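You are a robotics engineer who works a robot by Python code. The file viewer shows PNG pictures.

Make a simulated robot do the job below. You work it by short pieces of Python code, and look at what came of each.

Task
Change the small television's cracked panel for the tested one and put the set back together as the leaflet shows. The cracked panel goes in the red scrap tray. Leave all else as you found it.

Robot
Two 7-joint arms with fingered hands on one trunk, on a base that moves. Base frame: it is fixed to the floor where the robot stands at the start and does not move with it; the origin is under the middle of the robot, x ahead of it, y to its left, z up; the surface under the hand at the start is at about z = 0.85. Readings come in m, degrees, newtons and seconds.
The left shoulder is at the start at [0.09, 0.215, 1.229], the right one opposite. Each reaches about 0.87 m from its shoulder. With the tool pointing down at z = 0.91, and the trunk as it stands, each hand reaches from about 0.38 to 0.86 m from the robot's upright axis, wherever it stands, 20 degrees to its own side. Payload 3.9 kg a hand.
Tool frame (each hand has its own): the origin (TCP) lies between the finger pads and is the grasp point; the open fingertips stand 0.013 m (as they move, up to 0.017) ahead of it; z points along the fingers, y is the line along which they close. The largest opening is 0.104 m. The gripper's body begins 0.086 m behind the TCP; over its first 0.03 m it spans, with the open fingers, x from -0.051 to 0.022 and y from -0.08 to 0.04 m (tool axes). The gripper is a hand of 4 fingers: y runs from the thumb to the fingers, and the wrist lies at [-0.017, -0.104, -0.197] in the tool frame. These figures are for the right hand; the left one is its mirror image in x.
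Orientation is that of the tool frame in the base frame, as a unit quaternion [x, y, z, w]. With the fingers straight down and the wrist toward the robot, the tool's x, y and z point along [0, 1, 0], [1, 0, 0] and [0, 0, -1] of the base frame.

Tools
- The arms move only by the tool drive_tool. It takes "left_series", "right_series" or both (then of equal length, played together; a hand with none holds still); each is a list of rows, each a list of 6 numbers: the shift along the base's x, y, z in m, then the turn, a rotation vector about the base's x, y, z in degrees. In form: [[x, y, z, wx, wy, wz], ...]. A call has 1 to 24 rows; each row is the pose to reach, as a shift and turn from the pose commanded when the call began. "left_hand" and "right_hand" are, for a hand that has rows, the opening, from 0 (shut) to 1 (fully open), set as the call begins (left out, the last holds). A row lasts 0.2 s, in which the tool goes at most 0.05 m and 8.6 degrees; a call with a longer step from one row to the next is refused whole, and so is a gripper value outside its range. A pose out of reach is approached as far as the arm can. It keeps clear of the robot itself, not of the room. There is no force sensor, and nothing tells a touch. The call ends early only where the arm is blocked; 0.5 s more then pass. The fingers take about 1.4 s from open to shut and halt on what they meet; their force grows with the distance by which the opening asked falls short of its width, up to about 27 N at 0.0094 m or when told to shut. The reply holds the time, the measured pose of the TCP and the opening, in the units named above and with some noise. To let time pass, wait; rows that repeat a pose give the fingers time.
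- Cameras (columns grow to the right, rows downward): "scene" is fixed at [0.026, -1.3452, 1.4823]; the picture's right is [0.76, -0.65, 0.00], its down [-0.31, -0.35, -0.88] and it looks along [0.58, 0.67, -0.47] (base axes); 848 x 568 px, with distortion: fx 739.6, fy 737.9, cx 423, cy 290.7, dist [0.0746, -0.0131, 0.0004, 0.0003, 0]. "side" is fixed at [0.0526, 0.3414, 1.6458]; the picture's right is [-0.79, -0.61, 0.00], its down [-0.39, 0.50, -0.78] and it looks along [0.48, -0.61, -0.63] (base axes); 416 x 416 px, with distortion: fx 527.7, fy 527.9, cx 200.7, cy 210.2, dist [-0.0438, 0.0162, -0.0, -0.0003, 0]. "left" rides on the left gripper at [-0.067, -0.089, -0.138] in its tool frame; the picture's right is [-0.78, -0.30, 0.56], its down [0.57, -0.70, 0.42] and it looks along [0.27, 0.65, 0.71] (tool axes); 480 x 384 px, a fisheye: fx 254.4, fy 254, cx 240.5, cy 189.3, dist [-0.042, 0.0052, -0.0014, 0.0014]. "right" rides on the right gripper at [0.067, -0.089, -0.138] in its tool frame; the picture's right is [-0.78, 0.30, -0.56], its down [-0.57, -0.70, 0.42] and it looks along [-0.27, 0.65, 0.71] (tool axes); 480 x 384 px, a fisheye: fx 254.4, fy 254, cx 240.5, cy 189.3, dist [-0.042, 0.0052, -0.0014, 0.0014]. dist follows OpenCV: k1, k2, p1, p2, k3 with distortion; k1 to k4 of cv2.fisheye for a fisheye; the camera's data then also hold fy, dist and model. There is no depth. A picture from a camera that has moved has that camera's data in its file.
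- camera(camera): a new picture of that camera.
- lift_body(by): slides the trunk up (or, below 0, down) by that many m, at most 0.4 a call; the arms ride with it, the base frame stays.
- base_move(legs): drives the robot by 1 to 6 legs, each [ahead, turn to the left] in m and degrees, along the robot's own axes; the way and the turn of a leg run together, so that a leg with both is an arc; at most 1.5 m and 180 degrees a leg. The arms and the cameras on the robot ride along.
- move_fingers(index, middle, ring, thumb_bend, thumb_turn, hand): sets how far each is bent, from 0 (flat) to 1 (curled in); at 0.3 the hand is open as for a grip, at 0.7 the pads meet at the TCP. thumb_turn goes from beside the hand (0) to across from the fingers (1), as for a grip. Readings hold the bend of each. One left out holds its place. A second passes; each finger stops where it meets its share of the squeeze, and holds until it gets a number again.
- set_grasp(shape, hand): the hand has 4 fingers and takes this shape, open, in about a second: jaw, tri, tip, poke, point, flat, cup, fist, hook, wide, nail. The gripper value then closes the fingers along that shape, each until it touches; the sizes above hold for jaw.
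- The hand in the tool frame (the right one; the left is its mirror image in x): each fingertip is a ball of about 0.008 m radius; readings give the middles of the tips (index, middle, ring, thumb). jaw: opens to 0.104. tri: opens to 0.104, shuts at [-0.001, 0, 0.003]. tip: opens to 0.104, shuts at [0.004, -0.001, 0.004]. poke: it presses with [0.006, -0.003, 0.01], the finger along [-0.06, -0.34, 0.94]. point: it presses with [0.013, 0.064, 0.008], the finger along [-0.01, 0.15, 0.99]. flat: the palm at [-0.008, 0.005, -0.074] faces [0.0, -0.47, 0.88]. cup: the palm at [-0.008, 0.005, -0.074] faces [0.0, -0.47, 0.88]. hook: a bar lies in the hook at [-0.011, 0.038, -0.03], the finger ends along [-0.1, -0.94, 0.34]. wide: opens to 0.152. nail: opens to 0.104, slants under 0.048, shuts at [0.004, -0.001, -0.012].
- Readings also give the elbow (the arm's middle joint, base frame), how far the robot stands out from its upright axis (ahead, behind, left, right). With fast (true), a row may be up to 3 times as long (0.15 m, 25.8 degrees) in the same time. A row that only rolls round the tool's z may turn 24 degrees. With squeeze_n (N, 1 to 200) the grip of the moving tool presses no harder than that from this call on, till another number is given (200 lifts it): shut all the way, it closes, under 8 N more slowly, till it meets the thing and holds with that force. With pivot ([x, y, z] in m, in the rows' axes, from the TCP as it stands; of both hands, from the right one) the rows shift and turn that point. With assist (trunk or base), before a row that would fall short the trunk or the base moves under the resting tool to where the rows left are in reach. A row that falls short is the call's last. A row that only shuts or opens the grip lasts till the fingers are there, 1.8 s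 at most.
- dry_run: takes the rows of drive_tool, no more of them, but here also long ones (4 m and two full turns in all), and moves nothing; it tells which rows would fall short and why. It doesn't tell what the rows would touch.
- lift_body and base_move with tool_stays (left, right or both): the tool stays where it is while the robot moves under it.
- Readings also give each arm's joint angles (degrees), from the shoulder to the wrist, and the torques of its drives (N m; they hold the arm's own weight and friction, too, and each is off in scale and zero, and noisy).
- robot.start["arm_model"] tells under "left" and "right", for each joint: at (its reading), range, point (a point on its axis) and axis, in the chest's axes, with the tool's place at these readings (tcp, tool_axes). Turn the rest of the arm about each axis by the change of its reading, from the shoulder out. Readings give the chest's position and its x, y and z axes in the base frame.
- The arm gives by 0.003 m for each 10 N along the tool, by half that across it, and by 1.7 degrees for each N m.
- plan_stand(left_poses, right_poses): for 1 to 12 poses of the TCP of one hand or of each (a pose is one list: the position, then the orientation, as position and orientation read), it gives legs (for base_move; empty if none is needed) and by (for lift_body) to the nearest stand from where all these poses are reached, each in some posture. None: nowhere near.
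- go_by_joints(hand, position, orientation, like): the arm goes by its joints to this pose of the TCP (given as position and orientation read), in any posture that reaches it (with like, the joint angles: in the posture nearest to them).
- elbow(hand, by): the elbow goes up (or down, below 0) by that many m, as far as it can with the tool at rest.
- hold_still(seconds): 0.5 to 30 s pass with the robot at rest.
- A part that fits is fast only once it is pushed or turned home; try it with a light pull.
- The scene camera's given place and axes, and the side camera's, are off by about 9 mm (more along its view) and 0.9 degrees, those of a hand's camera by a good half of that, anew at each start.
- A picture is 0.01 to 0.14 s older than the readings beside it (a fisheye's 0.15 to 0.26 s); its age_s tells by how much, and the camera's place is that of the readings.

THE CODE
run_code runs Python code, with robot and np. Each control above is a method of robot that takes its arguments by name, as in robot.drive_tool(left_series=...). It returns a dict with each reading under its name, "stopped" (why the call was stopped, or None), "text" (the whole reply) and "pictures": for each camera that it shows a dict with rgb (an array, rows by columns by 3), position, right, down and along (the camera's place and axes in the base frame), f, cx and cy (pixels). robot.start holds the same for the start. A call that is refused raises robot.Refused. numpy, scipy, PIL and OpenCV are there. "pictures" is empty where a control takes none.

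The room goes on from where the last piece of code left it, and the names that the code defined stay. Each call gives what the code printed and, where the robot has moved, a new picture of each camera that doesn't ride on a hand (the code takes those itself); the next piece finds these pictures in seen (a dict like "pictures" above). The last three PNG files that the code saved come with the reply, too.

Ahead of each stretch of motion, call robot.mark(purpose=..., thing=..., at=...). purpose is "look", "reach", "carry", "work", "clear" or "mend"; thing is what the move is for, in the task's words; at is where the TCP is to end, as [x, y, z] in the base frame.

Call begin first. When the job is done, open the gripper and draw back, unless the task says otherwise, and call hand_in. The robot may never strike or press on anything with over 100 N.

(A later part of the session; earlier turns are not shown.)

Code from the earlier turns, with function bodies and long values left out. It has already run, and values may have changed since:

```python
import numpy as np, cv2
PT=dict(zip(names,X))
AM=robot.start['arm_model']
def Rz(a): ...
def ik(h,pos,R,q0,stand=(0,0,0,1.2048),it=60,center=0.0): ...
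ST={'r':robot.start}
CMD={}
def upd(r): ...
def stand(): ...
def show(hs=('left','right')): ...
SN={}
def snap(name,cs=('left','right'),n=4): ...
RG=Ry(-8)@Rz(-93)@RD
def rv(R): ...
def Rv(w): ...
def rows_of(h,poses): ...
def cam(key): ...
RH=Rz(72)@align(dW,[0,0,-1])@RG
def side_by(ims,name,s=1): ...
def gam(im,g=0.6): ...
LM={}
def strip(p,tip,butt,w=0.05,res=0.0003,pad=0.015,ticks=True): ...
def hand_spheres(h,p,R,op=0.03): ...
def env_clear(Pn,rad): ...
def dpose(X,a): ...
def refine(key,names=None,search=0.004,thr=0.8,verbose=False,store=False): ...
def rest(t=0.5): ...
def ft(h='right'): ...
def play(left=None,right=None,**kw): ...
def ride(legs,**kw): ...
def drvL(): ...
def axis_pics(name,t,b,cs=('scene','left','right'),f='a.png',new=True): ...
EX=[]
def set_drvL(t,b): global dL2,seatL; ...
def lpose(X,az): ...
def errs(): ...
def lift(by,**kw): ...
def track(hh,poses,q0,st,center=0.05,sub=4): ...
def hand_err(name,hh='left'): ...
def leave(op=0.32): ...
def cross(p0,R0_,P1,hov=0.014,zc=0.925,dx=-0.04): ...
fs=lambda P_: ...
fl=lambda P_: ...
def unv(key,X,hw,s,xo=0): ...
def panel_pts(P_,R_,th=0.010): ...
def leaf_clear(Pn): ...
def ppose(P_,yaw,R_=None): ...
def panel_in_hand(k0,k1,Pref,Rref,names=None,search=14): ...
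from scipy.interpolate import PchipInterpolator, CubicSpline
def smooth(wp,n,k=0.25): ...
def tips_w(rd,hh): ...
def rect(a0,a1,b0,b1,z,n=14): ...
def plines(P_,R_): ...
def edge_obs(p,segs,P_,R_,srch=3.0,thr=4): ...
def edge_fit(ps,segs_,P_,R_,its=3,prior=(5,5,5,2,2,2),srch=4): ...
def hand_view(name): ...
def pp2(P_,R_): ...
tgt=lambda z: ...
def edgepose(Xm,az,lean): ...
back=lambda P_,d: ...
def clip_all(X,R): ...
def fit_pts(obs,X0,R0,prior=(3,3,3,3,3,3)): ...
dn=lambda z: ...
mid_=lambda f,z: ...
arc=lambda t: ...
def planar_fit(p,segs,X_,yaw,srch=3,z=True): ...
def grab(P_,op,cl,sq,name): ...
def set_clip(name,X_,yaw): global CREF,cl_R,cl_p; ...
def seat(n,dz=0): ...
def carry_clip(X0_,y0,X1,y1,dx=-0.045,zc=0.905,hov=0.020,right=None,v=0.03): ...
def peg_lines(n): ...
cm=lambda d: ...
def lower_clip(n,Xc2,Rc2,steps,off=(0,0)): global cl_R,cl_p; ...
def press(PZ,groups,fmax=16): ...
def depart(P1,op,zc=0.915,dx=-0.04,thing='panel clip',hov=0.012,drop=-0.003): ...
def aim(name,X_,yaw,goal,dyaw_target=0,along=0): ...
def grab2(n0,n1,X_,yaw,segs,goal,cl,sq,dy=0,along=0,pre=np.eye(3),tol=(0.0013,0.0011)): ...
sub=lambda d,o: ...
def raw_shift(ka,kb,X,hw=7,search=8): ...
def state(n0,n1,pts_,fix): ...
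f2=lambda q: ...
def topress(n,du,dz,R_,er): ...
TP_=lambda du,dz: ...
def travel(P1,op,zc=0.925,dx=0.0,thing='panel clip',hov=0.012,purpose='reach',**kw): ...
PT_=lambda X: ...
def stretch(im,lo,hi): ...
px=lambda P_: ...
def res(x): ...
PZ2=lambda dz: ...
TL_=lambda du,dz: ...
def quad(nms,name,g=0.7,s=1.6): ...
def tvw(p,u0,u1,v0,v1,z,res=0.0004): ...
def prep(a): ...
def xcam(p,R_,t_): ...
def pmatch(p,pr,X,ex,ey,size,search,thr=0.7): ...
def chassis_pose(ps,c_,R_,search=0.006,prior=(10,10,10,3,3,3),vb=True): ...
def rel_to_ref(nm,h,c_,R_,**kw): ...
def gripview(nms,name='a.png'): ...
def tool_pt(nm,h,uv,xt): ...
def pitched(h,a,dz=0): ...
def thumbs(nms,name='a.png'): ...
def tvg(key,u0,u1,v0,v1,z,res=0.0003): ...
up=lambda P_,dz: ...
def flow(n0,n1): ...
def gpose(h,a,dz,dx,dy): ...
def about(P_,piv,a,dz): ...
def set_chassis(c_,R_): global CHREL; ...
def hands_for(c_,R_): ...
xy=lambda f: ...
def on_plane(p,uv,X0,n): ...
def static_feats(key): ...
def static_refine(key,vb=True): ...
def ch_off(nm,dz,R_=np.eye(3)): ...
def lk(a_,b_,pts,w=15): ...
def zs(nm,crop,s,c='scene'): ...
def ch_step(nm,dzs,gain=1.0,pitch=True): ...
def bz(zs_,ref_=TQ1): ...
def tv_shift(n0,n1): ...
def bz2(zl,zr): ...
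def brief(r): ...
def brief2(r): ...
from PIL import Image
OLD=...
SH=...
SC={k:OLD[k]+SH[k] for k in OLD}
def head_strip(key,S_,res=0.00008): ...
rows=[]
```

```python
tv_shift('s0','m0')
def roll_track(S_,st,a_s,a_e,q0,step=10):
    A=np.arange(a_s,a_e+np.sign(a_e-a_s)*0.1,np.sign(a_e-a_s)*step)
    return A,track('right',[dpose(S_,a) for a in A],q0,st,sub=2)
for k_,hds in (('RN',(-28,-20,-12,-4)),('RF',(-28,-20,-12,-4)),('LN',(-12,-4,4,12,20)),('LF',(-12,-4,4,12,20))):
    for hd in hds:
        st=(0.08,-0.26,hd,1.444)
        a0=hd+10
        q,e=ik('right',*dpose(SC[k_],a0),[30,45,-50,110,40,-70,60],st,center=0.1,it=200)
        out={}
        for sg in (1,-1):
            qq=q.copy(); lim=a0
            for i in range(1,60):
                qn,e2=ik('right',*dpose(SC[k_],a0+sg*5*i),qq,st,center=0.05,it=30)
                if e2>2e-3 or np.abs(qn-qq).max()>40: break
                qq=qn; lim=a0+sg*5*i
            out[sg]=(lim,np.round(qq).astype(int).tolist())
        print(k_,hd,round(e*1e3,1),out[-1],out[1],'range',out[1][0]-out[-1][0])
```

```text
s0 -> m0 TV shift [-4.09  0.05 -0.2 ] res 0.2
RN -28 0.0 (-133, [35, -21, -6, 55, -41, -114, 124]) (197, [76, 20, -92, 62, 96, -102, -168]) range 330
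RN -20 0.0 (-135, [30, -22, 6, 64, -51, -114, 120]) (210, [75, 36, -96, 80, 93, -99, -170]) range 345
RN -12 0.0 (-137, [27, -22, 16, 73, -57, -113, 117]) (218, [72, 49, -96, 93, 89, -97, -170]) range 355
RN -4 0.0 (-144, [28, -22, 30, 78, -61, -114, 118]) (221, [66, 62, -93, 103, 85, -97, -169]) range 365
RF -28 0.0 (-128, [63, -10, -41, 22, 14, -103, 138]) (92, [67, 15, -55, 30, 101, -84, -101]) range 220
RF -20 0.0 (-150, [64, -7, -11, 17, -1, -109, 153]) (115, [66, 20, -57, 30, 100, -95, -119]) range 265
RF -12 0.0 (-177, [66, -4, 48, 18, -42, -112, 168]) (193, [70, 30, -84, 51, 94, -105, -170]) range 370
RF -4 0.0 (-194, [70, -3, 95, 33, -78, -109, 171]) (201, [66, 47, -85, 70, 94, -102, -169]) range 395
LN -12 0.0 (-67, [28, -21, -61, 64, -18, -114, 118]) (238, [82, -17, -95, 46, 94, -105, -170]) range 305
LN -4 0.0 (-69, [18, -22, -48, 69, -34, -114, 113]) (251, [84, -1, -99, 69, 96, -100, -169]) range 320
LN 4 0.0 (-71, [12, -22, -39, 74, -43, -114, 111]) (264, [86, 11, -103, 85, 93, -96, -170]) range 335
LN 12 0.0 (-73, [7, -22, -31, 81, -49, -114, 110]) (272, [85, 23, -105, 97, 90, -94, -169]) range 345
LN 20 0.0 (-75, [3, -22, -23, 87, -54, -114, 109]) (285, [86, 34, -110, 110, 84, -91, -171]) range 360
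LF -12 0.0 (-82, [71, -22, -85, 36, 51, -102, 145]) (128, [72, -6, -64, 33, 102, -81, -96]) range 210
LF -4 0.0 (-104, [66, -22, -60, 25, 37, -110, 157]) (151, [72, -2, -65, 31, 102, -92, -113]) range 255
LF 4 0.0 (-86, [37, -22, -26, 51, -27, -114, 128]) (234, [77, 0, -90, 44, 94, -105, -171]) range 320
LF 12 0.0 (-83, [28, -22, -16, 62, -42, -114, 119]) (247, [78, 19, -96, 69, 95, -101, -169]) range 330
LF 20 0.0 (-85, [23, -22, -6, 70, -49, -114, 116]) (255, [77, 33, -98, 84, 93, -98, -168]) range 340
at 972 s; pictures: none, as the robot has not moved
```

```python
for k_,hds in (('RN',(-20,-16,-12,-8,-4)),('RF',(-20,-16,-12,-8,-4)),('LN',(0,4,8,12)),('LF',(0,4,8,12))):
    for hd in hds:
        st=(0.08,-0.26,hd,1.444); o=[]
        for az in ((-97,-85,-73) if k_[0]=='R' else (-110,-97,-85)):
            q,e=ik('left',*lpose(SC[k_]-[0,0,0.002],az),[20,8,-35,65,125,-35,-25],st,center=0.05,it=200)
            o.append('%d: e%.1f %s'%(az,e*1e3,np.round(q).astype(int).tolist()))
        print(k_,hd,' | '.join(o))
print(RH, np.degrees(np.arctan2(RH[1,2],RH[0,2])))
```

```text
RN -20 -97: e0.0 [7, -6, -25, 67, 121, -14, -35] | -85: e0.0 [-2, -19, -13, 67, 125, -16, -57] | -73: e65.3 [-3, -22, -10, 59, 163, -22, -97]
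RN -16 -97: e0.0 [10, -9, -27, 63, 121, -16, -36] | -85: e0.0 [1, -20, -15, 62, 129, -16, -60] | -73: e86.6 [-2, -22, -13, 56, 163, -23, -96]
RN -12 -97: e0.0 [12, -12, -27, 58, 120, -17, -37] | -85: e0.0 [4, -22, -16, 58, 129, -17, -61] | -73: e87.5 [0, -22, -16, 54, 163, -22, -95]
RN -8 -97: e0.0 [15, -16, -27, 52, 120, -20, -39] | -85: e0.0 [9, -21, -21, 50, 144, -19, -72] | -73: e25.4 [5, -22, -21, 45, 163, -25, -107]
RN -4 -97: e0.0 [19, -20, -25, 44, 120, -23, -43] | -85: e0.1 [15, -21, -25, 40, 156, -21, -80] | -73: e90.6 [2, -22, -24, 51, 163, -20, -93]
RF -20 -97: e0.0 [23, -8, -14, 49, 124, -22, -38] | -85: e0.0 [15, -19, 0, 53, 120, -19, -51] | -73: e0.1 [15, -22, 3, 43, 163, -24, -96]
RF -16 -97: e0.0 [28, -12, -10, 40, 123, -25, -42] | -85: e0.0 [19, -21, 2, 46, 121, -21, -56] | -73: e31.5 [20, -22, 2, 36, 163, -27, -96]
RF -12 -97: e0.1 [38, -19, 10, 23, 112, -33, -50] | -85: e0.0 [27, -21, 2, 34, 134, -25, -67] | -73: e18.0 [28, -22, -2, 22, 163, -32, -105]
RF -8 -97: e31.7 [47, -22, 13, 9, 119, -36, -58] | -85: e8.0 [34, -22, -3, 22, 148, -27, -76] | -73: e88.9 [19, -22, -9, 38, 163, -22, -92]
RF -4 -97: e28.3 [45, -22, -4, 13, 133, -32, -59] | -85: e33.2 [35, -21, -18, 23, 161, -24, -77] | -73: e131.1 [34, -22, -17, 14, 163, -32, -108]
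LN 0 -110: e0.0 [9, 31, -29, 76, 129, -54, -18] | -97: e0.0 [-1, 30, -26, 85, 130, -41, -19] | -85: e0.0 [-9, 27, -23, 92, 130, -30, -22]
LN 4 -110: e0.0 [13, 28, -31, 72, 128, -55, -18] | -97: e0.0 [3, 28, -29, 83, 128, -41, -18] | -85: e0.0 [-5, 26, -27, 90, 128, -30, -20]
LN 8 -110: e0.0 [17, 24, -34, 69, 127, -57, -17] | -97: e0.0 [7, 26, -32, 80, 127, -42, -17] | -85: e0.0 [-1, 25, -31, 88, 126, -30, -19]
LN 12 -110: e0.0 [21, 21, -36, 64, 125, -58, -17] | -97: e0.0 [11, 23, -35, 77, 125, -43, -16] | -85: e0.0 [3, 23, -34, 85, 125, -30, -18]
LF 0 -110: e0.0 [24, 22, -25, 52, 128, -62, -20] | -97: e0.0 [13, 25, -24, 68, 128, -45, -18] | -85: e0.0 [5, 24, -23, 79, 128, -32, -19]
LF 4 -110: e0.0 [29, 18, -27, 45, 126, -64, -21] | -97: e0.0 [17, 21, -27, 64, 127, -47, -18] | -85: e0.0 [9, 21, -26, 75, 127, -33, -18]
LF 8 -110: e0.0 [36, 12, -27, 35, 125, -67, -24] | -97: e0.0 [21, 18, -29, 60, 126, -48, -18] | -85: e0.0 [12, 18, -29, 72, 126, -34, -18]
LF 12 -110: e2.5 [44, -1, 7, 19, 90, -76, -28] | -97: e0.0 [26, 13, -30, 54, 125, -50, -19] | -85: e0.0 [16, 15, -31, 68, 124, -35, -18]
[[ 0.0606  0.9291 -0.3647]
 [ 0.1679 -0.3697 -0.9139]
 [-0.984  -0.0059 -0.1783]] -111.75609788287002
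at 972 s; pictures: none, as the robot has not moved
```

```python
def rrange(S_,st,qmin=35):
    a0=st[2]+10
    q,e=ik('right',*dpose(S_,a0),[30,45,-50,110,40,-70,60],st,center=0.1,it=200)
    out={}
    for sg in (1,-1):
        qq=q.copy(); lim=a0; m4=qq[3]
        for i in range(1,60):
            qn,e2=ik('right',*dpose(S_,a0+sg*5*i),qq,st,center=0.05,it=30)
            if e2>2e-3 or np.abs(qn-qq).max()>40 or qn[3]<qmin: break
            qq=qn; lim=a0+sg*5*i; m4=min(m4,qq[3])
        out[sg]=(lim,np.round(qq).astype(int).tolist(),round(m4))
    return out
for z_ in (1.36,1.40,1.444):
    for hd in (-18,-15,-12,-9):
        st=(0.08,-0.26,hd,z_); o=rrange(SC['RF'],st,25)
        q,e=ik('left',*lpose(SC['RF']-[0,0,0.002],-95),[20,8,-35,65,125,-35,-25],st,center=0.05,it=200)
        print(z_,hd,o[-1],o[1],'L',round(e*1e3,1),np.round(q).astype(int).tolist())
st=(0.08,-0.38,-1,1.444); print('old',rrange(OLD['RF'],st,25))
```

```text
1.36 -18 (-133, [75, 33, -82, 73, 78, -112, 169], 73) (192, [80, 26, -86, 51, 100, -111, -170], 39) L 0.0 [29, 12, -48, 75, 127, 8, -7]
1.36 -15 (-130, [73, 39, -81, 79, 77, -112, 169], 79) (200, [74, 34, -78, 63, 91, -114, -171], 49) L 0.0 [30, 8, -49, 71, 126, 6, -7]
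1.36 -12 (-127, [70, 45, -80, 85, 76, -112, 169], 85) (203, [73, 40, -80, 69, 92, -113, -171], 56) L 0.0 [32, 4, -49, 68, 124, 4, -7]
1.36 -9 (-129, [66, 49, -75, 87, 74, -114, 171], 87) (206, [71, 46, -78, 76, 91, -113, -171], 62) L 0.0 [32, -1, -48, 64, 122, 1, -7]
1.4 -18 (-138, [68, 27, -75, 64, 70, -113, 170], 64) (147, [73, 17, -65, 25, 99, -109, -143], 25) L 0.0 [21, -1, -30, 64, 121, -7, -21]
1.4 -15 (-135, [66, 33, -75, 71, 71, -112, 170], 71) (195, [75, 29, -86, 54, 97, -107, -171], 41) L 0.0 [23, -5, -30, 60, 120, -9, -22]
1.4 -12 (-132, [64, 39, -75, 78, 70, -112, 170], 78) (198, [75, 36, -87, 62, 98, -106, -170], 50) L 0.0 [25, -9, -29, 55, 120, -12, -25]
1.4 -9 (-129, [60, 45, -72, 83, 68, -113, 170], 83) (201, [74, 42, -88, 69, 98, -105, -170], 57) L 0.0 [27, -13, -26, 49, 119, -15, -28]
1.444 -18 (-148, [57, -8, 2, 27, -18, -112, 147], 27) (122, [66, 22, -58, 30, 100, -98, -123], 30) L 0.0 [23, -11, -11, 46, 123, -22, -41]
1.444 -15 (-155, [58, -9, 22, 28, -33, -113, 150], 28) (140, [67, 21, -62, 26, 98, -103, -139], 26) L 0.0 [28, -14, -8, 39, 123, -25, -45]
1.444 -12 (-167, [61, -8, 41, 26, -44, -113, 158], 26) (193, [70, 30, -84, 51, 94, -105, -170], 38) L 0.1 [35, -18, 0, 27, 122, -30, -52]
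1.444 -9 (-179, [64, -6, 62, 26, -56, -113, 165], 26) (196, [68, 37, -85, 59, 95, -103, -169], 48) L 5.8 [40, -21, 11, 19, 115, -32, -54]
old {1: (224, [73, 42, -94, 82, 92, -99, -170], 69), -1: (-131, [37, -22, 22, 61, -56, -114, 126], 61)}
at 972 s; pictures: none, as the robot has not moved
```

```python
def spl(start,wps,n,k=0.25,wrot=0.2):
    """smooth path through poses; rotation about a fixed axis per leg"""
    Wp=[start]+list(wps); R0=start[1]; rs=[np.zeros(3)]
    for p_,R_ in Wp[1:]:
        w=rv(R_@R0.T); a=np.linalg.norm(w)
        if a>1e-6: w=min([w*(a+360*j)/a for j in(-1,0,1)],key=lambda x:np.linalg.norm(x-rs[-1]))
        rs.append(w)
    A_=np.array([np.r_[p_[0],r_] for p_,r_ in zip(Wp,rs)]); dd=np.diff(A_,axis=0)
    d=np.sqrt((dd[:,:3]**2).sum(1)+(np.radians(np.linalg.norm(dd[:,3:],axis=1))*wrot)**2)+1e-9; s=np.r_[0,np.cumsum(d)]/d.sum()
    f=PchipInterpolator(s,A_,axis=0); t=(np.arange(n)+0.5)/n; v=np.minimum(1,np.minimum(t,1-t)/k); v=np.sin(v*np.pi/2)**1.2; u=np.cumsum(v)/v.sum()
    return [(f(x)[:3],Rv(f(x)[3:])@R0) for x in np.clip(u,0,1)]
def steps(start,S_):
    Q=[start]+S_; return round(max(np.linalg.norm(a[0]-b[0]) for a,b in zip(Q,Q[1:])),3),round(max(np.linalg.norm(rv(a[1]@b[1].T)) for a,b in zip(Q,Q[1:])),1)
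pl,Rl=CMD['left']; pr,Rr=CMD['right']
Rm_=lambda f:Rv(f*rv(RG@Rl.T))@Rl
PL1=(np.array([0.66,0.02,1.15]),Rm_(0.7))
SL=spl(CMD['left'],[(pl+[0,0.01,0.05],Rm_(0.04)),(np.array([0.60,-0.15,1.09]),Rm_(0.38)),PL1],14)
SR=spl(CMD['right'],[(pr+[-0.005,0,0.06],Rr),(np.array([0.53,-0.55,1.20]),Rz(20)@Rr)],14)
print(steps(CMD['left'],SL),steps(CMD['right'],SR))
print(robot.dry_run(left_series=rows_of('left',SL),right_series=rows_of('right',SR))['text'])
q0=ST['r']['left_joint angles']; tr=track('left',SL,q0,stand()); print(tr[-1])
q=tr[-1][0]
for hd in (5,-5,-15,-28):
    q,e=ik('left',*PL1,q,(0.08,-0.26,hd,1.362),center=0.05); print(hd,np.round(q),round(e*1e3,1))
PG=(np.array([0.807,0.1205,0.871]),RG)
for z_ in (1.126,1.15,1.18):
    print(z_,track('left',[(PG[0]+[-0.012,0,0.05+1.362-z_],RG)],q,(0.08,-0.26,-28,1.362)),track('left',[PG],q,(0.08,-0.26,-28,z_)))
```

```text
(np.float64(0.037), np.float64(7.6)) (np.float64(0.024), np.float64(3.4))
every row is in reach
left fingertips at the last pose, as now bent (base frame): [[0.675, -0.044, 1.149], [0.699, -0.038, 1.149], [0.722, -0.031, 1.159], [0.63, 0.088, 1.152]]
right fingertips at the last pose, as now bent (base frame): [[0.59, -0.516, 1.201], [0.599, -0.538, 1.198], [0.61, -0.561, 1.206], [0.458, -0.574, 1.205]]
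([51, 54, -38, 95, 92, -70, -39], np.float64(0.0), [0.27, 0.2, 1.29])
5 [ 42.  66. -32. 102.  95. -67. -38.] 0.0
-5 [ 23.  83. -19. 109. 104. -60. -39.] 0.0
-15 [-26.  97.  21. 111. 117. -50. -45.] 0.0
-28 [-46.  69.  49. 117. 103. -66. -43.] 0.0
1.126 [([26, 82, -6, 47, 110, -97, -97], np.float64(0.0), [0.46, 0.11, 1.34])] [([35, 75, -11, 35, 103, -96, -104], np.float64(0.0), [0.48, 0.08, 1.09])]
1.15 [([25, 80, -6, 46, 109, -95, -99], np.float64(0.0), [0.46, 0.1, 1.33])] [([36, 72, -11, 31, 101, -95, -107], np.float64(0.0), [0.49, 0.07, 1.11])]
1.18 [([25, 77, -6, 44, 108, -94, -101], np.float64(0.0), [0.46, 0.1, 1.32])] [([42, 67, -7, 20, 91, -95, -113], np.float64(1.5), [0.5, 0.04, 1.13])]
at 972 s; pictures: scene, side
```

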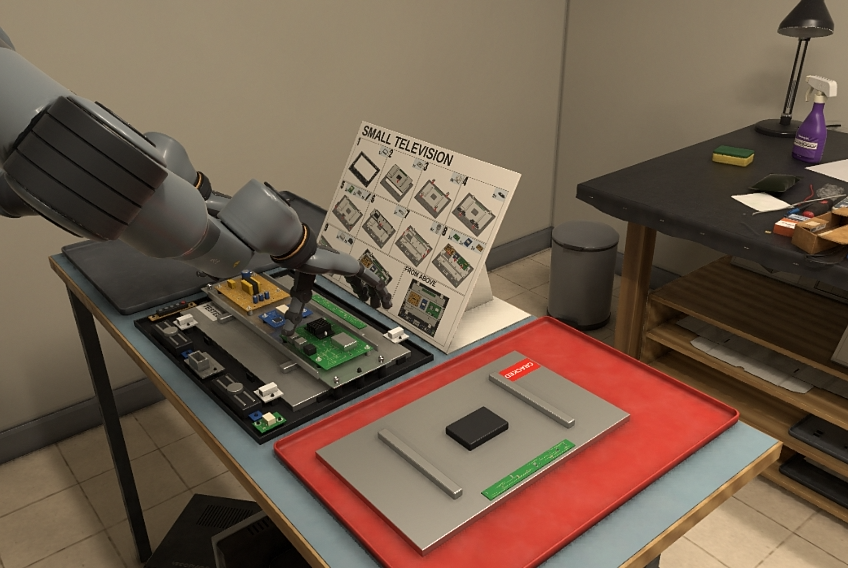

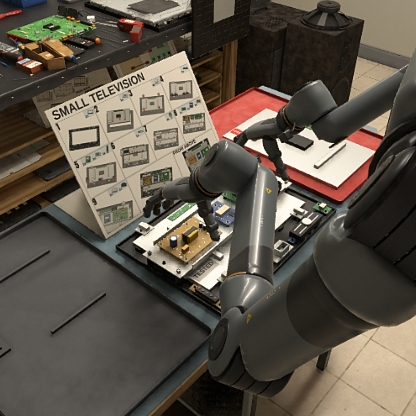

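```python
PL1=(np.array([0.715,0.07,1.15]),Rm_(0.85))
SL=spl(CMD['left'],[(pl+[0,0.01,0.05],Rm_(0.04)),(np.array([0.615,-0.13,1.095]),Rm_(0.42)),PL1],16)
SR=spl(CMD['right'],[(pr+[-0.005,0,0.06],Rr),(np.array([0.53,-0.55,1.20]),Rz(20)@Rr)],16)
print(steps(CMD['left'],SL),steps(CMD['right'],SR))
rr=robot.dry_run(left_series=rows_of('left',SL),right_series=rows_of('right',SR)); print(rr['text'][:200])
tr=track('left',SL,ST['r']['left_joint angles'],stand()); print(tr[-1]); q=tr[-1][0]
for hd in (5,-5,-15,-28):
    q,e=ik('left',*PL1,q,(0.08,-0.26,hd,1.362),center=0.05); print(hd,np.round(q),round(e*1e3,1))
if rr['text'].startswith('every'):
    robot.mark(purpose='reach',thing='screwdriver',at=[0.807,0.1205,0.871])
    play(left=SL,right=SR)
    upd(robot.set_grasp(shape='tri',hand='left')); upd(robot.set_grasp(shape='tri',hand='right'))
    show()
```

```text
(np.float64(0.039), np.float64(7.7)) (np.float64(0.021), np.float64(3.0))
every row is in reach
left fingertips at the last pose, as now bent (base frame): [[0.715, 0.004, 1.148], [0.739, 0.004, 1.149], [0.763, 0.006, 1.159], [0.701, 0.143, 1.153]]
right fingertips at the l
([65, 44, -40, 62, 99, -82, -70], np.float64(0.0), [0.34, 0.16, 1.32])
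5 [ 55.  56. -36.  73. 102. -80. -66.] 0.0
-5 [ 40.  73. -27.  83. 109. -76. -65.] 0.0
-15 [ 17.  90. -15.  88. 122. -69. -70.] 0.0
-28 [ 36. 120. -63.  88. 161. -58. -94.] 0.0
left [0.7146 0.0707 1.1487] w 0.1255 q [61.5, 39.7, -31.6, 61.5, 91.7, -86.2, -69.1]  err mm [-0.4  0.7 -1.3] deg [-0.21  0.27  0.22]
right [ 0.5305 -0.5494  1.1991] w 0.1284 q [51.5, 146.7, -77.9, 134.6, -51.0, 23.0, 158.8]  err mm [ 0.5  0.6 -0.9] deg [-0.19 -0.59 -0.55]
t 976.0 stand [ 0.0788 -0.2599 12.2628  1.363 ]
left [0.7149 0.0708 1.1485] w 0.1017 q [61.5, 39.7, -31.7, 61.7, 91.7, -86.1, -69.0]  err mm [-0.1  0.8 -1.5] deg [-0.11  0.28  0.34]
right [ 0.5277 -0.5487  1.2005] w 0.1011 q [51.4, 146.7, -77.8, 134.6, -50.9, 23.0, 158.8]  err mm [-2.3  1.3  0.5] deg [-0.19 -0.59 -0.55]
t 977.8 stand [ 0.0792 -0.2599 12.2628  1.3631]
at 978 s; pictures: scene, side
```

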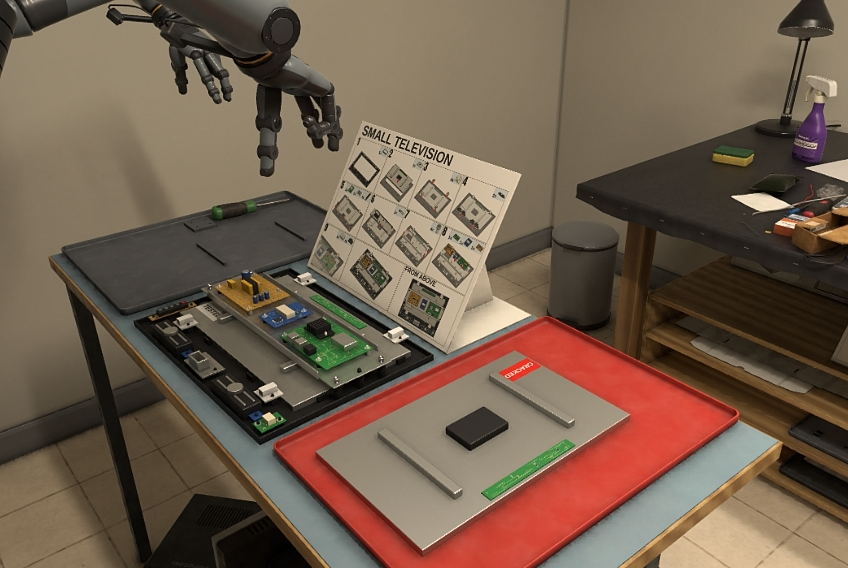

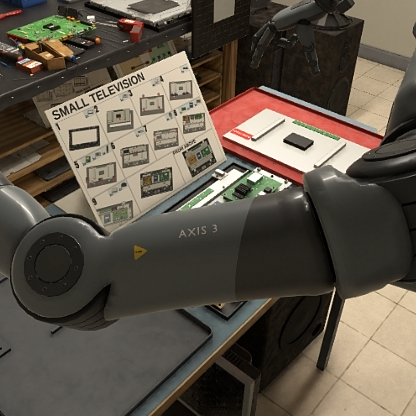

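```python
snap('m1',('scene','side','left'),6)
ride([[0,-40.2]],tool_stays='left')
rest(); errs()
snap('m2',('scene','left'),4)
ob=refine(('m2','left'),names=[n for n in LM if LM[n]['grp'] in('fix','block')],search=0.008,verbose=True)
T0=np.array([0.922,0.114,0.869]); B0=np.array([0.725,0.132,0.869])
ims=[strip(cam(k_),T0,B0,res=0.00025,w=0.06)[0] for k_ in (('m2','scene'),('m2','left'),('m1','left'))]
side_by(ims,'a.png')
Image.fromarray(cv2.resize(gam(SN['m2','left']['rgb'],0.7),None,fx=2,fy=2,interpolation=cv2.INTER_CUBIC)).save('b.png')
```

```text
left [0.715  0.0698 1.149 ] w 0.1017 q [-27.9, 77.0, 37.0, 91.8, 111.8, -78.2, -67.6]  err mm [ 0.  -0.2 -1. ] deg [-0.07  0.05  0.11]
right [ 0.2354 -0.7718  1.1985] w 0.1009 q [51.3, 146.6, -77.9, 134.5, -50.0, 23.0, 157.6]  err mm [ 0.4  0.4 -0.8] deg [-0.19 -0.1  -0.1 ]
t 984.4 stand [  0.0789  -0.2597 -28.0924   1.3635]
left err [ 0.1  0.1 -1. ] rot [-0.1  0.   0.1] w 0.1017  right err [0.7 0.1 0.2] rot [-0.  -0.1  0.1] w 0.1009  
('m2', 'left') 23 [ 1.7 -0.3 -1.4] [ 0.1  -0.17 -0.19] med 0.15
at 985 s; pictures: scene, side, a.png, b.png
```

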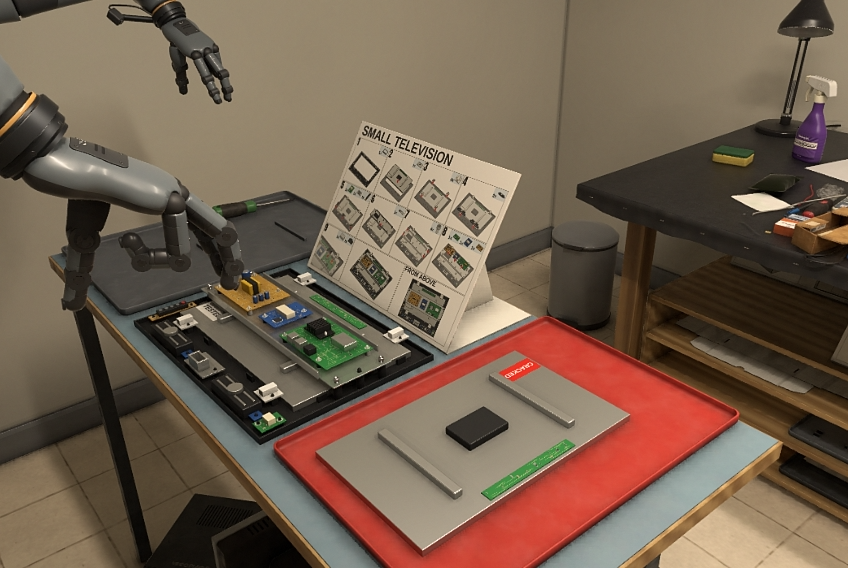

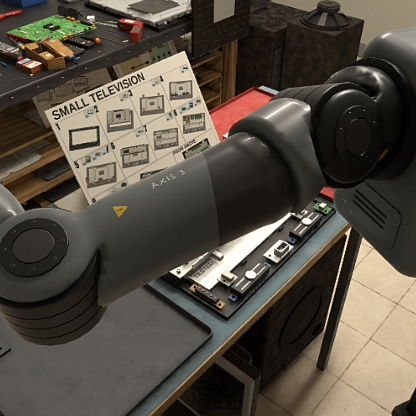

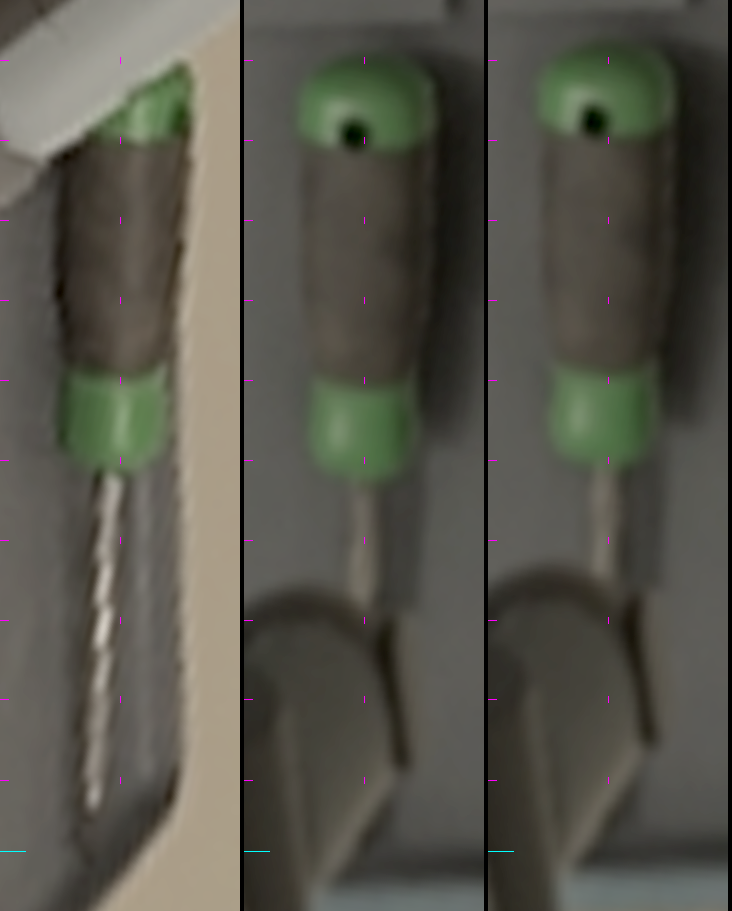

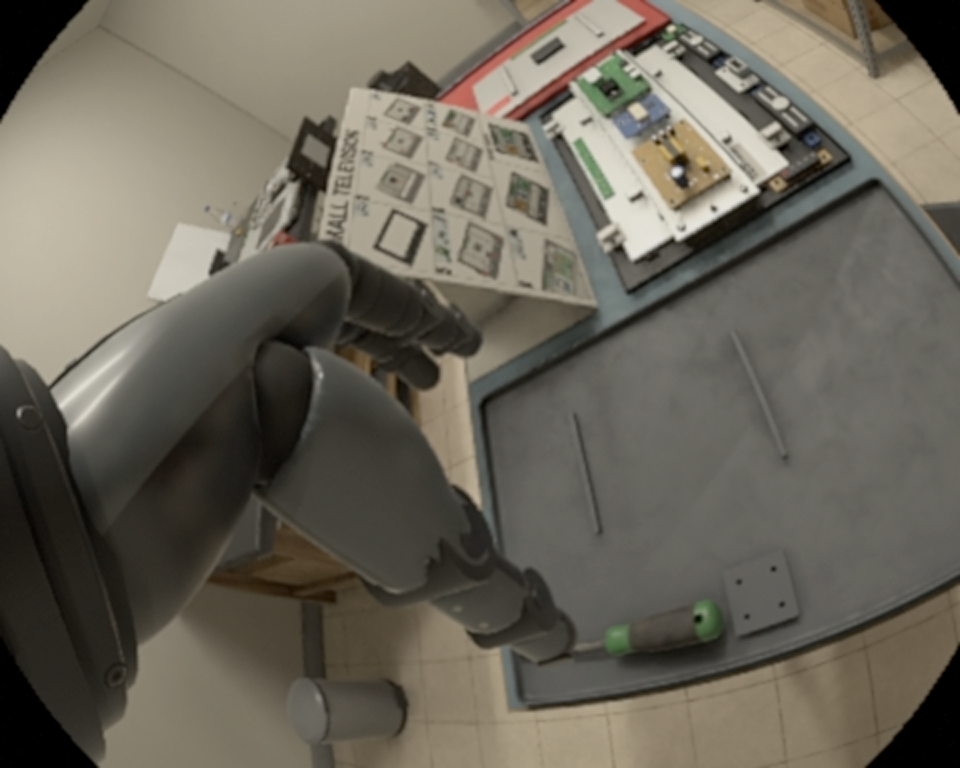

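```python
RG2=Rz(-1.5)@RG
PG=(np.array([0.805,0.1245,0.870]),RG2)
dzt=0.236
PH=(PG[0]-RG2[:,2]*0.04+[0,0,dzt],RG2)
SL=spl(CMD['left'],[PH],6,k=0.3)
print(steps(CMD['left'],SL)); rr=robot.dry_run(left_series=rows_of('left',SL)); print(rr['text'][:100])
if rr['text'].startswith('every'):
    play(left=SL,lh=0.55)
    lift(-dzt); errs()
    snap('m3',('scene','left'),4)
    ob=refine(('m3','left'),names=[n for n in LM if LM[n]['grp'] in('fix','block')],search=0.008,verbose=True)
    ims=[strip(cam(k_),T0,B0,res=0.00025,w=0.06)[0] for k_ in (('m3','scene'),('m3','left'))]
    side_by(ims,'a.png')
    Image.fromarray(cv2.resize(gam(SN['m3','left']['rgb'],0.7),None,fx=2,fy=2,interpolation=cv2.INTER_CUBIC)).save('b.png')
    print(hand_err('m3'))
```

```text
(np.float64(0.022), np.float64(3.3))
every row is in reach
left fingertips at the last pose, as now bent (base frame): [[0.783, 0.066, 1.
left [0.7981 0.1246 1.143 ] w 0.0566 q [31.9, 76.8, -3.1, 39.4, 100.8, -101.2, -101.2]  err mm [-1.3 -0.  -2.6] deg [0.01 0.2  0.13]
t 986.5 stand [  0.0793  -0.2605 -28.059    1.3634]
left [0.7984 0.1265 0.9097] w 0.057 q [31.9, 77.2, -3.8, 39.6, 101.5, -100.9, -101.0]  err mm [-1.   1.9  2.1] deg [0.   0.2  0.25]
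right [ 0.2361 -0.7718  0.9635] w 0.1009 q [51.1, 146.6, -77.7, 134.5, -49.8, 23.0, 157.5]  err mm [1.1 0.4 2.3] deg [-0.03 -0.13  0.06]
t 990.4 stand [  0.0793  -0.2585 -28.0539   1.1254]
left err [-1.   1.9  2.1] rot [0.  0.2 0.2] w 0.0570  right err [1.1 0.4 2.3] rot [-0.  -0.1  0.1] w 0.1009  
('m3', 'left') 4 [ 2.2  0.4 -1. ] [ 0.04 -0.05  0.04] med 0.04
[0.0013 0.0024 0.0011]
at 990 s; pictures: scene, side, a.png, b.png
```

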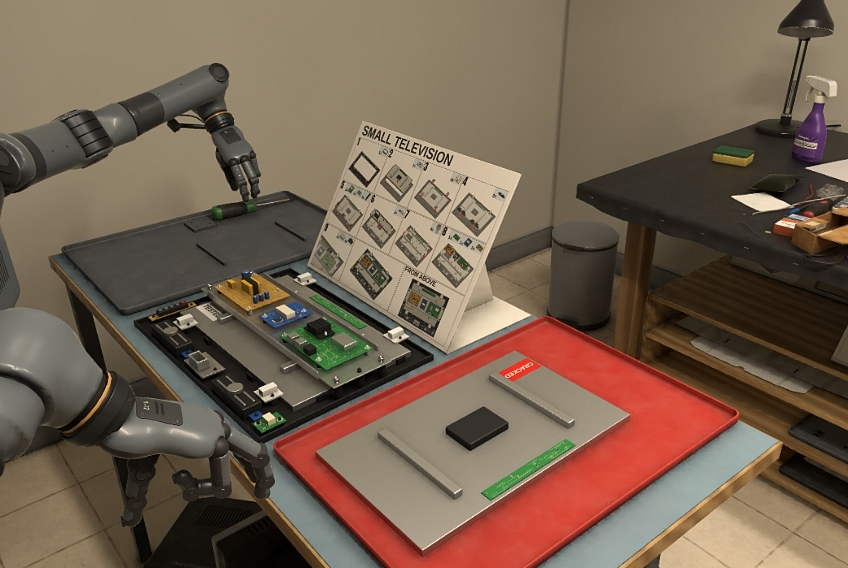

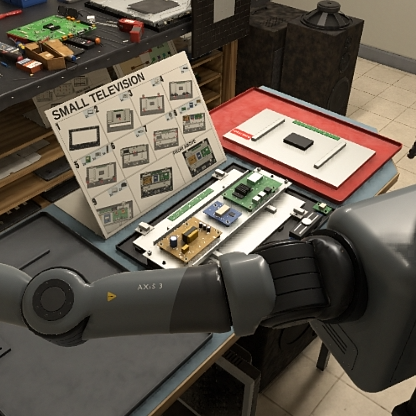

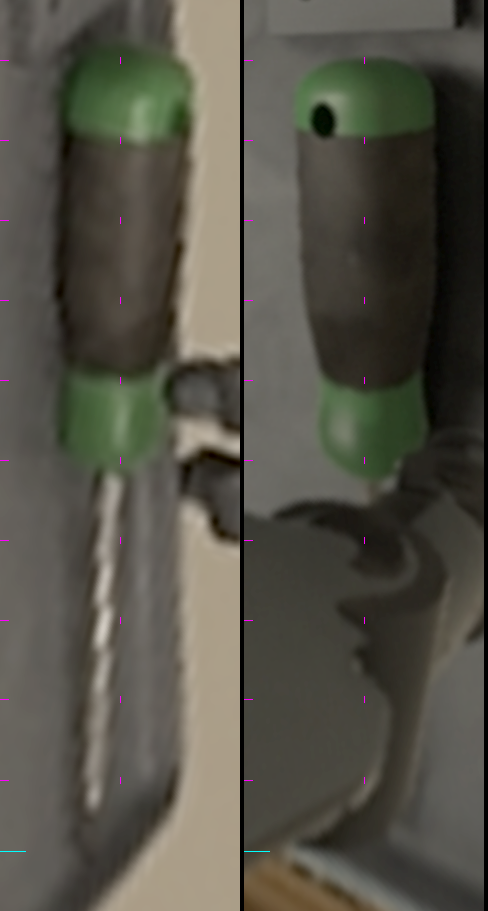

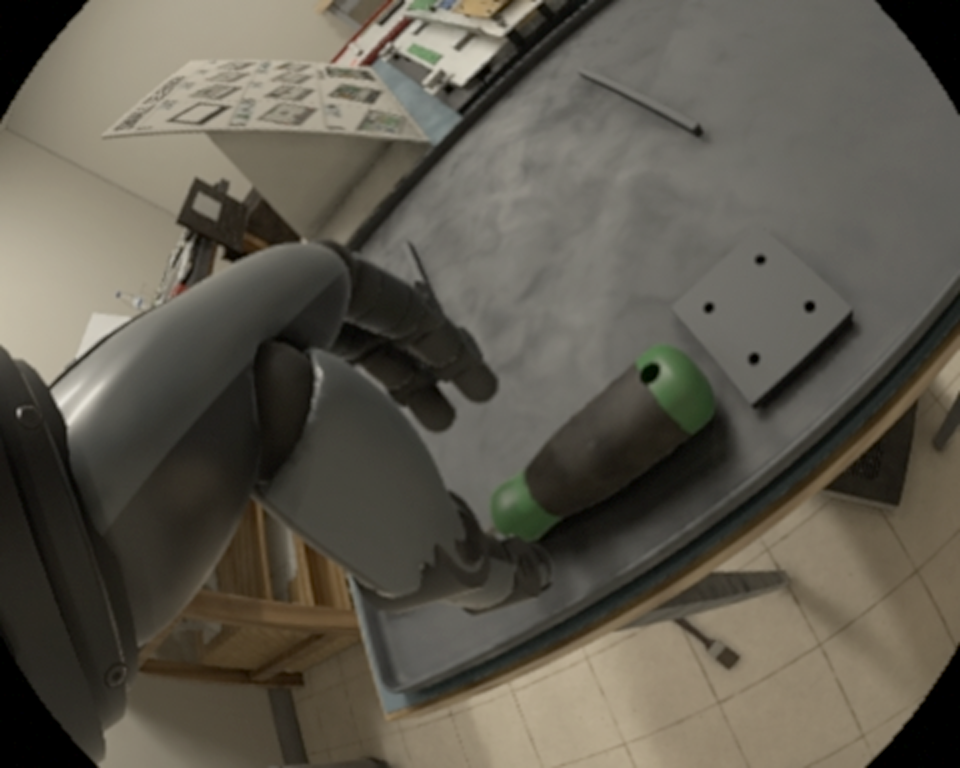

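```python
PG=(np.array([0.805,0.1237,0.8695]),RG2)
play(left=spl(CMD['left'],[PG],5,k=0.35),lh=0.45); 
play(left=[PG],lh=0.10); ft('left')
snap('m4',('scene','left'),3)
robot.mark(purpose='carry',thing='screwdriver',at=[0.519,-0.604,1.02])
if ST['r']['left_width']>0.014:
    lift(1.42-stand()[3]); ft('left')
    snap('m5',('scene','left'),4)
    im=np.hstack([gam(SN['m4','left']['rgb'],0.7),gam(SN['m5','left']['rgb'],0.7),gam(SN['s6','left']['rgb'],0.7)])
    Image.fromarray(cv2.resize(im,None,fx=1.3,fy=1.3,interpolation=cv2.INTER_CUBIC)).save('b.png')
```

```text
left [0.804  0.1247 0.8707] w 0.0463 q [36.7, 72.9, -6.5, 31.3, 97.1, -99.3, -106.8]  err mm [-1.   1.   1.2] deg [-0.11  0.21  0.24]
t 991.7 stand [  0.0796  -0.2586 -28.0539   1.1254]
left [0.8038 0.1246 0.8705] w 0.0173 q [36.6, 72.9, -6.5, 31.5, 97.1, -99.2, -106.7]  err mm [-1.2  0.9  1. ] deg [0.   0.2  0.25]
t 993.2 stand [  0.0793  -0.2586 -28.0539   1.1254]
[[-7.9, 16.6, 4.0], [10.7, 17.2, 4.0], [29.8, -7.2, -60.1], [-0.1, -17.4, 1.7]] [0.63, 0.63, 0.99, 0.62, 1.0] 0.0173
left [0.8029 0.1255 1.1643] w 0.0178 q [36.7, 73.4, -7.8, 31.5, 98.4, -98.9, -106.7]  err mm [-2.1  1.8 -1. ] deg [0.   0.2  0.25]
right [ 0.2354 -0.7715  1.2579] w 0.1009 q [51.0, 146.7, -77.7, 134.5, -49.6, 22.9, 157.3]  err mm [0.4 0.7 0.9] deg [-0.03 -0.13  0.06]
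t 997.9 stand [  0.0802  -0.26   -28.0539   1.4212]
[[-7.9, 16.6, 4.0], [10.7, 17.2, 4.0], [29.9, -4.5, -64.1], [0.0, -18.9, 2.4]] [0.63, 0.63, 1.0, 0.61, 1.0] 0.0178
at 998 s; pictures: scene, side, b.png
```

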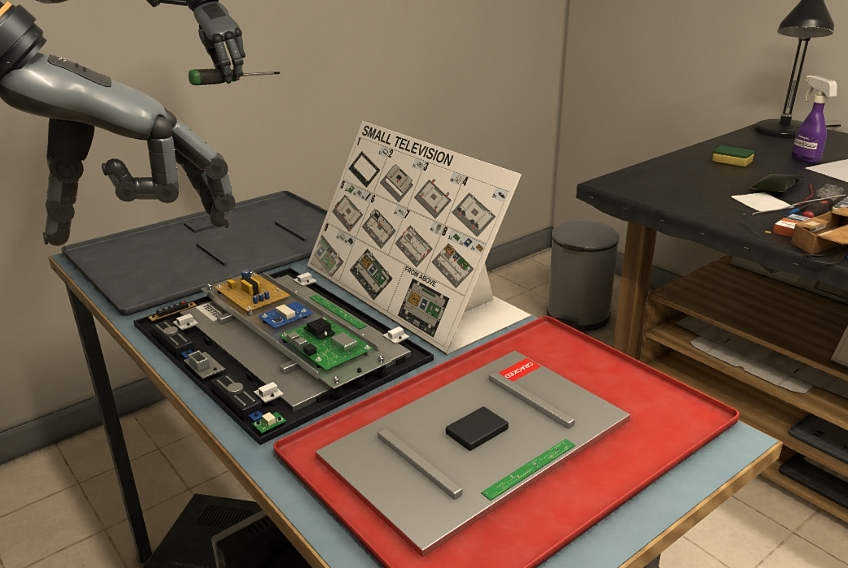

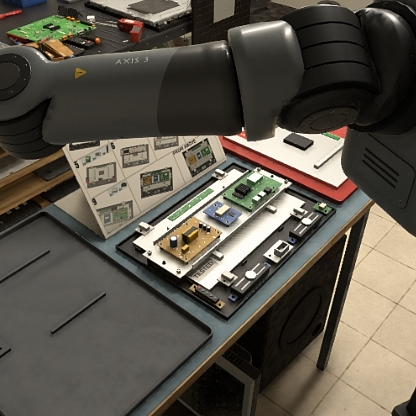

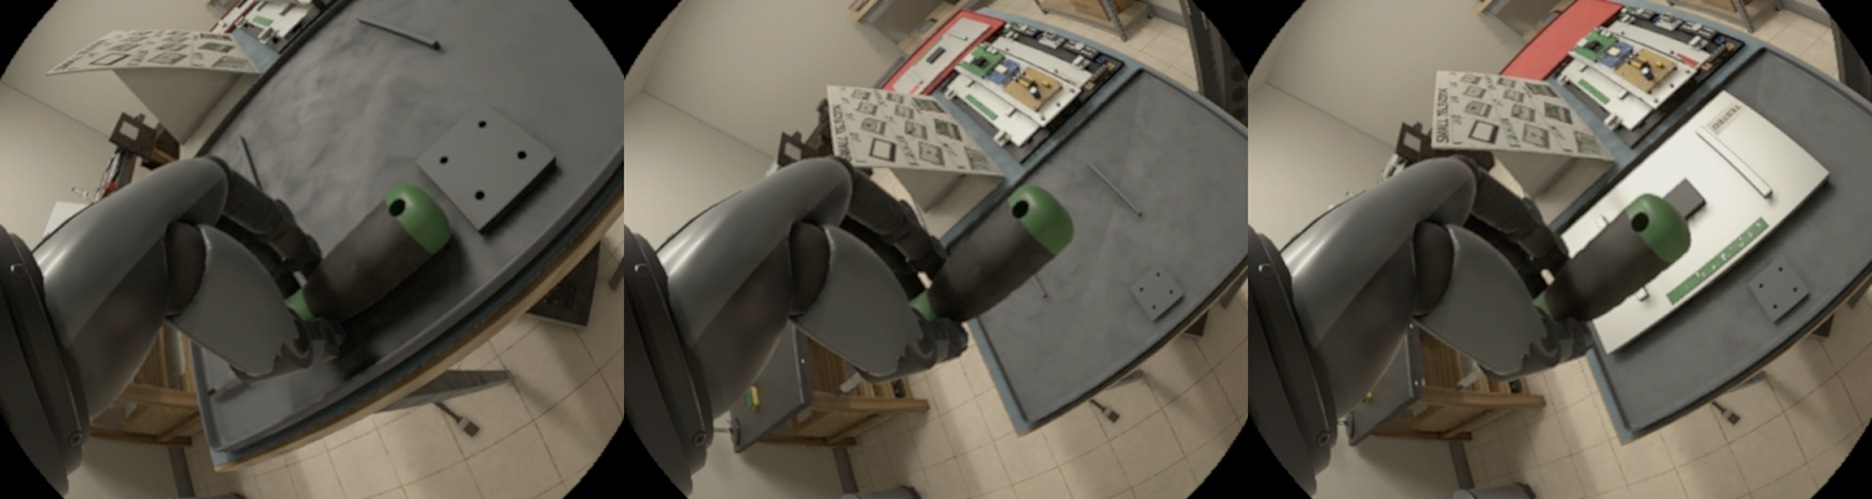

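```python
seatL=np.array([0.1174,0.004,0.006]); dL2=np.array([0.997,0.05,0.05]); dL2/=np.linalg.norm(dL2)
axis_pics('m5',*drvL(),cs=('scene','left'),new=False)
pl,Rl=CMD['left']; PE=lpose(SC['RN']+[0,0,0.03],-97)
Rm_=lambda f:Rv(f*rv(PE[1]@Rl.T))@Rl
print(np.linalg.norm(rv(PE[1]@Rl.T)))
SL=spl(CMD['left'],[(np.array([0.68,-0.06,1.15]),Rm_(0.35)),(np.array([0.57,-0.32,1.11]),Rm_(0.78)),(np.array([0.525,-0.53,1.06]),Rm_(0.98)),PE],24,k=0.18)
print(steps(CMD['left'],SL)); rr=robot.dry_run(left_series=rows_of('left',SL)); print(rr['text'][:300])
for P_ in SL[::2]:
    t=P_[0]+P_[1]@seatL; sp_,ra=hand_spheres('left',*P_)
    print(np.round(P_[0],3),np.round(t,3),round(leaf_clear(t[None]),3),round(env_clear(sp_,ra),3))
tr=track('left',SL,ST['r']['left_joint angles'],stand()); print(tr[::4],tr[-1])
```

```text
[array([-0.06,  0.24,  0.97]), array([ 0.16,  0.83, -0.54])]
123.48016862558262
(np.float64(0.043), np.float64(7.5))
every row is in reach
left fingertips at the last pose, as now bent (base frame): [[0.536, -0.612, 1.036], [0.535, -0.611, 1.017], [0.521, -0.539, 1.003], [0.5, -0.605, 1.03]]
[0.802 0.12  1.165] [0.919 0.108 1.174] 0.332 0.266
[0.774 0.084 1.163] [0.891 0.082 1.161] 0.303 0.263
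[0.731 0.025 1.158] [0.846 0.037 1.136] 0.259 0.245
[ 0.692 -0.038  1.152] [ 0.799 -0.015  1.11 ] 0.214 0.217
[ 0.658 -0.103  1.145] [ 0.752 -0.073  1.082] 0.173 0.195
[ 0.625 -0.17   1.136] [ 0.703 -0.137  1.053] 0.149 0.185
[ 0.597 -0.24   1.124] [ 0.654 -0.209  1.027] 0.157 0.191
[ 0.572 -0.312  1.111] [ 0.612 -0.287  1.003] 0.179 0.167
[ 0.551 -0.389  1.096] [ 0.573 -0.372  0.982] 0.198 0.143
[ 0.533 -0.47   1.077] [ 0.541 -0.462  0.96 ] 0.212 0.116
[ 0.523 -0.55   1.053] [ 0.524 -0.548  0.936] 0.211 0.089
[ 0.521 -0.601  1.033] [ 0.519 -0.6    0.915] 0.203 0.067
[([33, 74, -7, 36, 101, -98, -104], np.float64(0.0), [0.48, 0.08, 1.38]), ([-1, 75, 12, 71, 121, -87, -70], np.float64(0.0), [0.4, 0.14, 1.35]), ([-15, 55, 24, 99, 117, -76, -36], np.float64(0.0), [0.33, 0.14, 1.27]), ([-20, 32, 16, 118, 102, -59, -9], np.float64(0.0), [0.25, 0.08, 1.19]), ([-22, 15, -7, 121, 79, -36, 11], np.float64(0.0), [0.2, 0.01, 1.15]), ([-11, 1, -27, 101, 58, -11, 27], np.float64(0.0), [0.21, -0.09, 1.13])] ([-3, -2, -32, 88, 57, -1, 30], np.float64(0.0), [0.25, -0.12, 1.13])
at 998 s; pictures: scene, side, a.png
```

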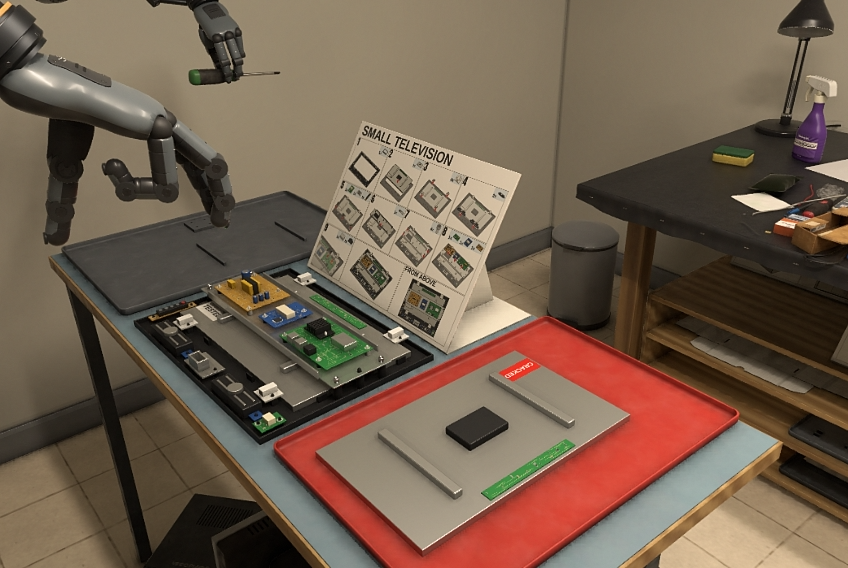

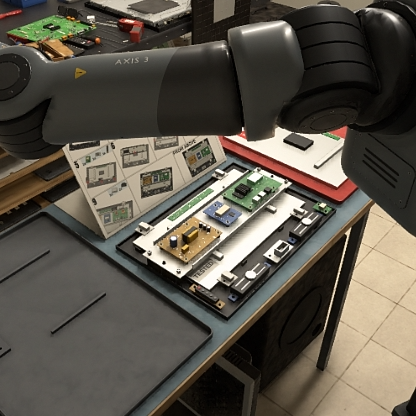

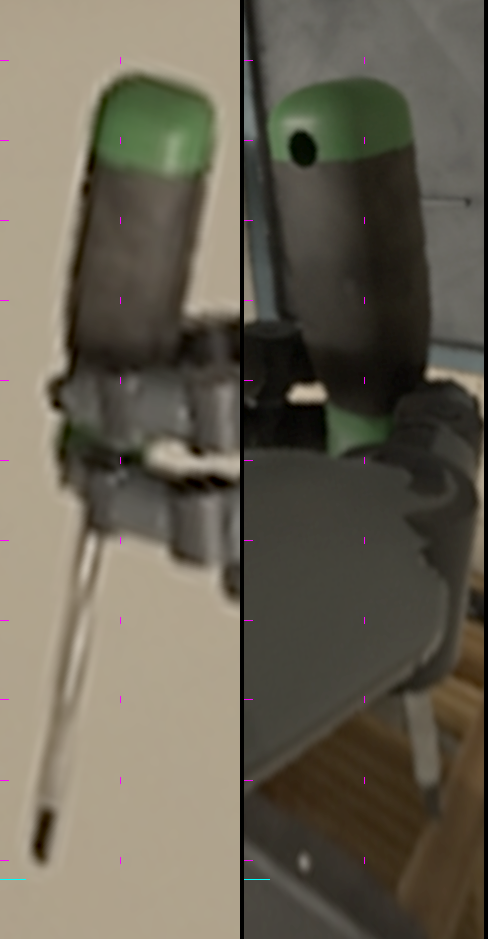

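```python
t_,b_=drvL()
dt=solve_off3=None
def off3(px):
    A=np.array([e for e in EX]+[(t_-b_)/np.linalg.norm(t_-b_)]); b=np.array([(u-(244*i+120))*0.00025 for i,u in enumerate(px)]+[0]); return np.linalg.solve(A,b)
d1=off3([40,436]); d0=off3([158,338]); print(d1,d0)
dd=(t_+d1)-(b_+d0); dd/=np.linalg.norm(dd)
tip_real=t_+d1-dd*(0.879-0.862)/4
set_drvL(tip_real-dd*0.002,tip_real-dd*0.2)
axis_pics('m5',*drvL(),cs=('scene','left'),new=False)
pl,Rl=CMD['left']; PE=lpose(SC['RN']+[0,0,0.03],-97)
Rm_=lambda f:Rv(f*rv(PE[1]@Rl.T))@Rl
SL=spl(CMD['left'],[(np.array([0.68,-0.06,1.15]),Rm_(0.35)),(np.array([0.57,-0.32,1.11]),Rm_(0.78)),(np.array([0.525,-0.52,1.065]),Rm_(0.98)),PE],24,k=0.18)
print(PE,steps(CMD['left'],SL)); rr=robot.dry_run(left_series=rows_of('left',SL)); print(rr['text'][:30])
tr=track('left',SL,ST['r']['left_joint angles'],stand()); print(tr[-1]); q=tr[-1][0]
for hd in (-20,-12):
    q,e=ik('left',*PE,q,(0.08,-0.26,hd,1.42),center=0.05); print(hd,np.round(q),round(e*1e3,1))
for z_ in (1.40,1.42,1.444):
  for k_ in ('RN','RF'):
    st=(0.08,-0.26,-12,z_); o=rrange(SC[k_],st,25); q,e=ik('left',*lpose(SC[k_],-97),[20,8,-35,65,125,-35,-25],st,center=0.05,it=200)
    print(z_,k_,o[-1],o[1],'L',round(e*1e3,1),np.round(q).astype(int).tolist())
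```

```text
[ 0.0029  0.0068 -0.0222] [-0.0011 -0.0012  0.01  ]
seatL [110.5  -3.   27. ] dir [0.979 0.011 0.205]
[array([0.08, 0.17, 0.98]), array([ 0.03,  0.82, -0.57])]
(array([ 0.5234, -0.6026,  1.0265]), array([[ 0.0145,  0.9926, -0.1202],
       [ 0.2051, -0.1206, -0.9713],
       [-0.9786, -0.0106, -0.2053]])) (np.float64(0.042), np.float64(7.1))
every row is in reach
left fin
([-6, -9, -29, 87, 22, -7, 50], np.float64(0.0), [0.22, -0.14, 1.14])
-20 [ -1. -10. -35.  81.  23.  -7.  50.] 0.0
-12 [  4. -12. -42.  74.  26.  -6.  50.] 0.0
1.4 RN (-117, [56, 54, -75, 108, 64, -112, 170], 108) (218, [77, 53, -95, 98, 92, -100, -170], 84) L 0.0 [29, 9, -62, 77, 128, 15, -13]
1.4 RF (-132, [64, 39, -75, 78, 70, -112, 170], 78) (198, [75, 36, -87, 62, 98, -106, -170], 50) L 0.0 [33, 2, -49, 61, 120, 2, -10]
1.42 RN (-132, [26, -22, 14, 77, -59, -114, 110], 77) (218, [75, 52, -96, 96, 91, -98, -170], 82) L 0.0 [23, 4, -54, 72, 121, 8, -16]
1.42 RF (-172, [67, -10, 63, 27, -62, -113, 158], 27) (198, [68, 33, -78, 59, 88, -109, -171], 45) L 0.0 [28, -6, -35, 54, 116, -8, -21]
1.444 RN (-137, [27, -22, 16, 73, -57, -113, 117], 73) (218, [72, 49, -96, 93, 89, -97, -170], 79) L 0.0 [15, -5, -41, 65, 115, -4, -26]
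1.444 RF (-167, [61, -8, 41, 26, -44, -113, 158], 26) (193, [70, 30, -84, 51, 94, -105, -170], 38) L 0.0 [29, -13, -19, 42, 118, -18, -38]
at 998 s; pictures: scene, side, a.png
```

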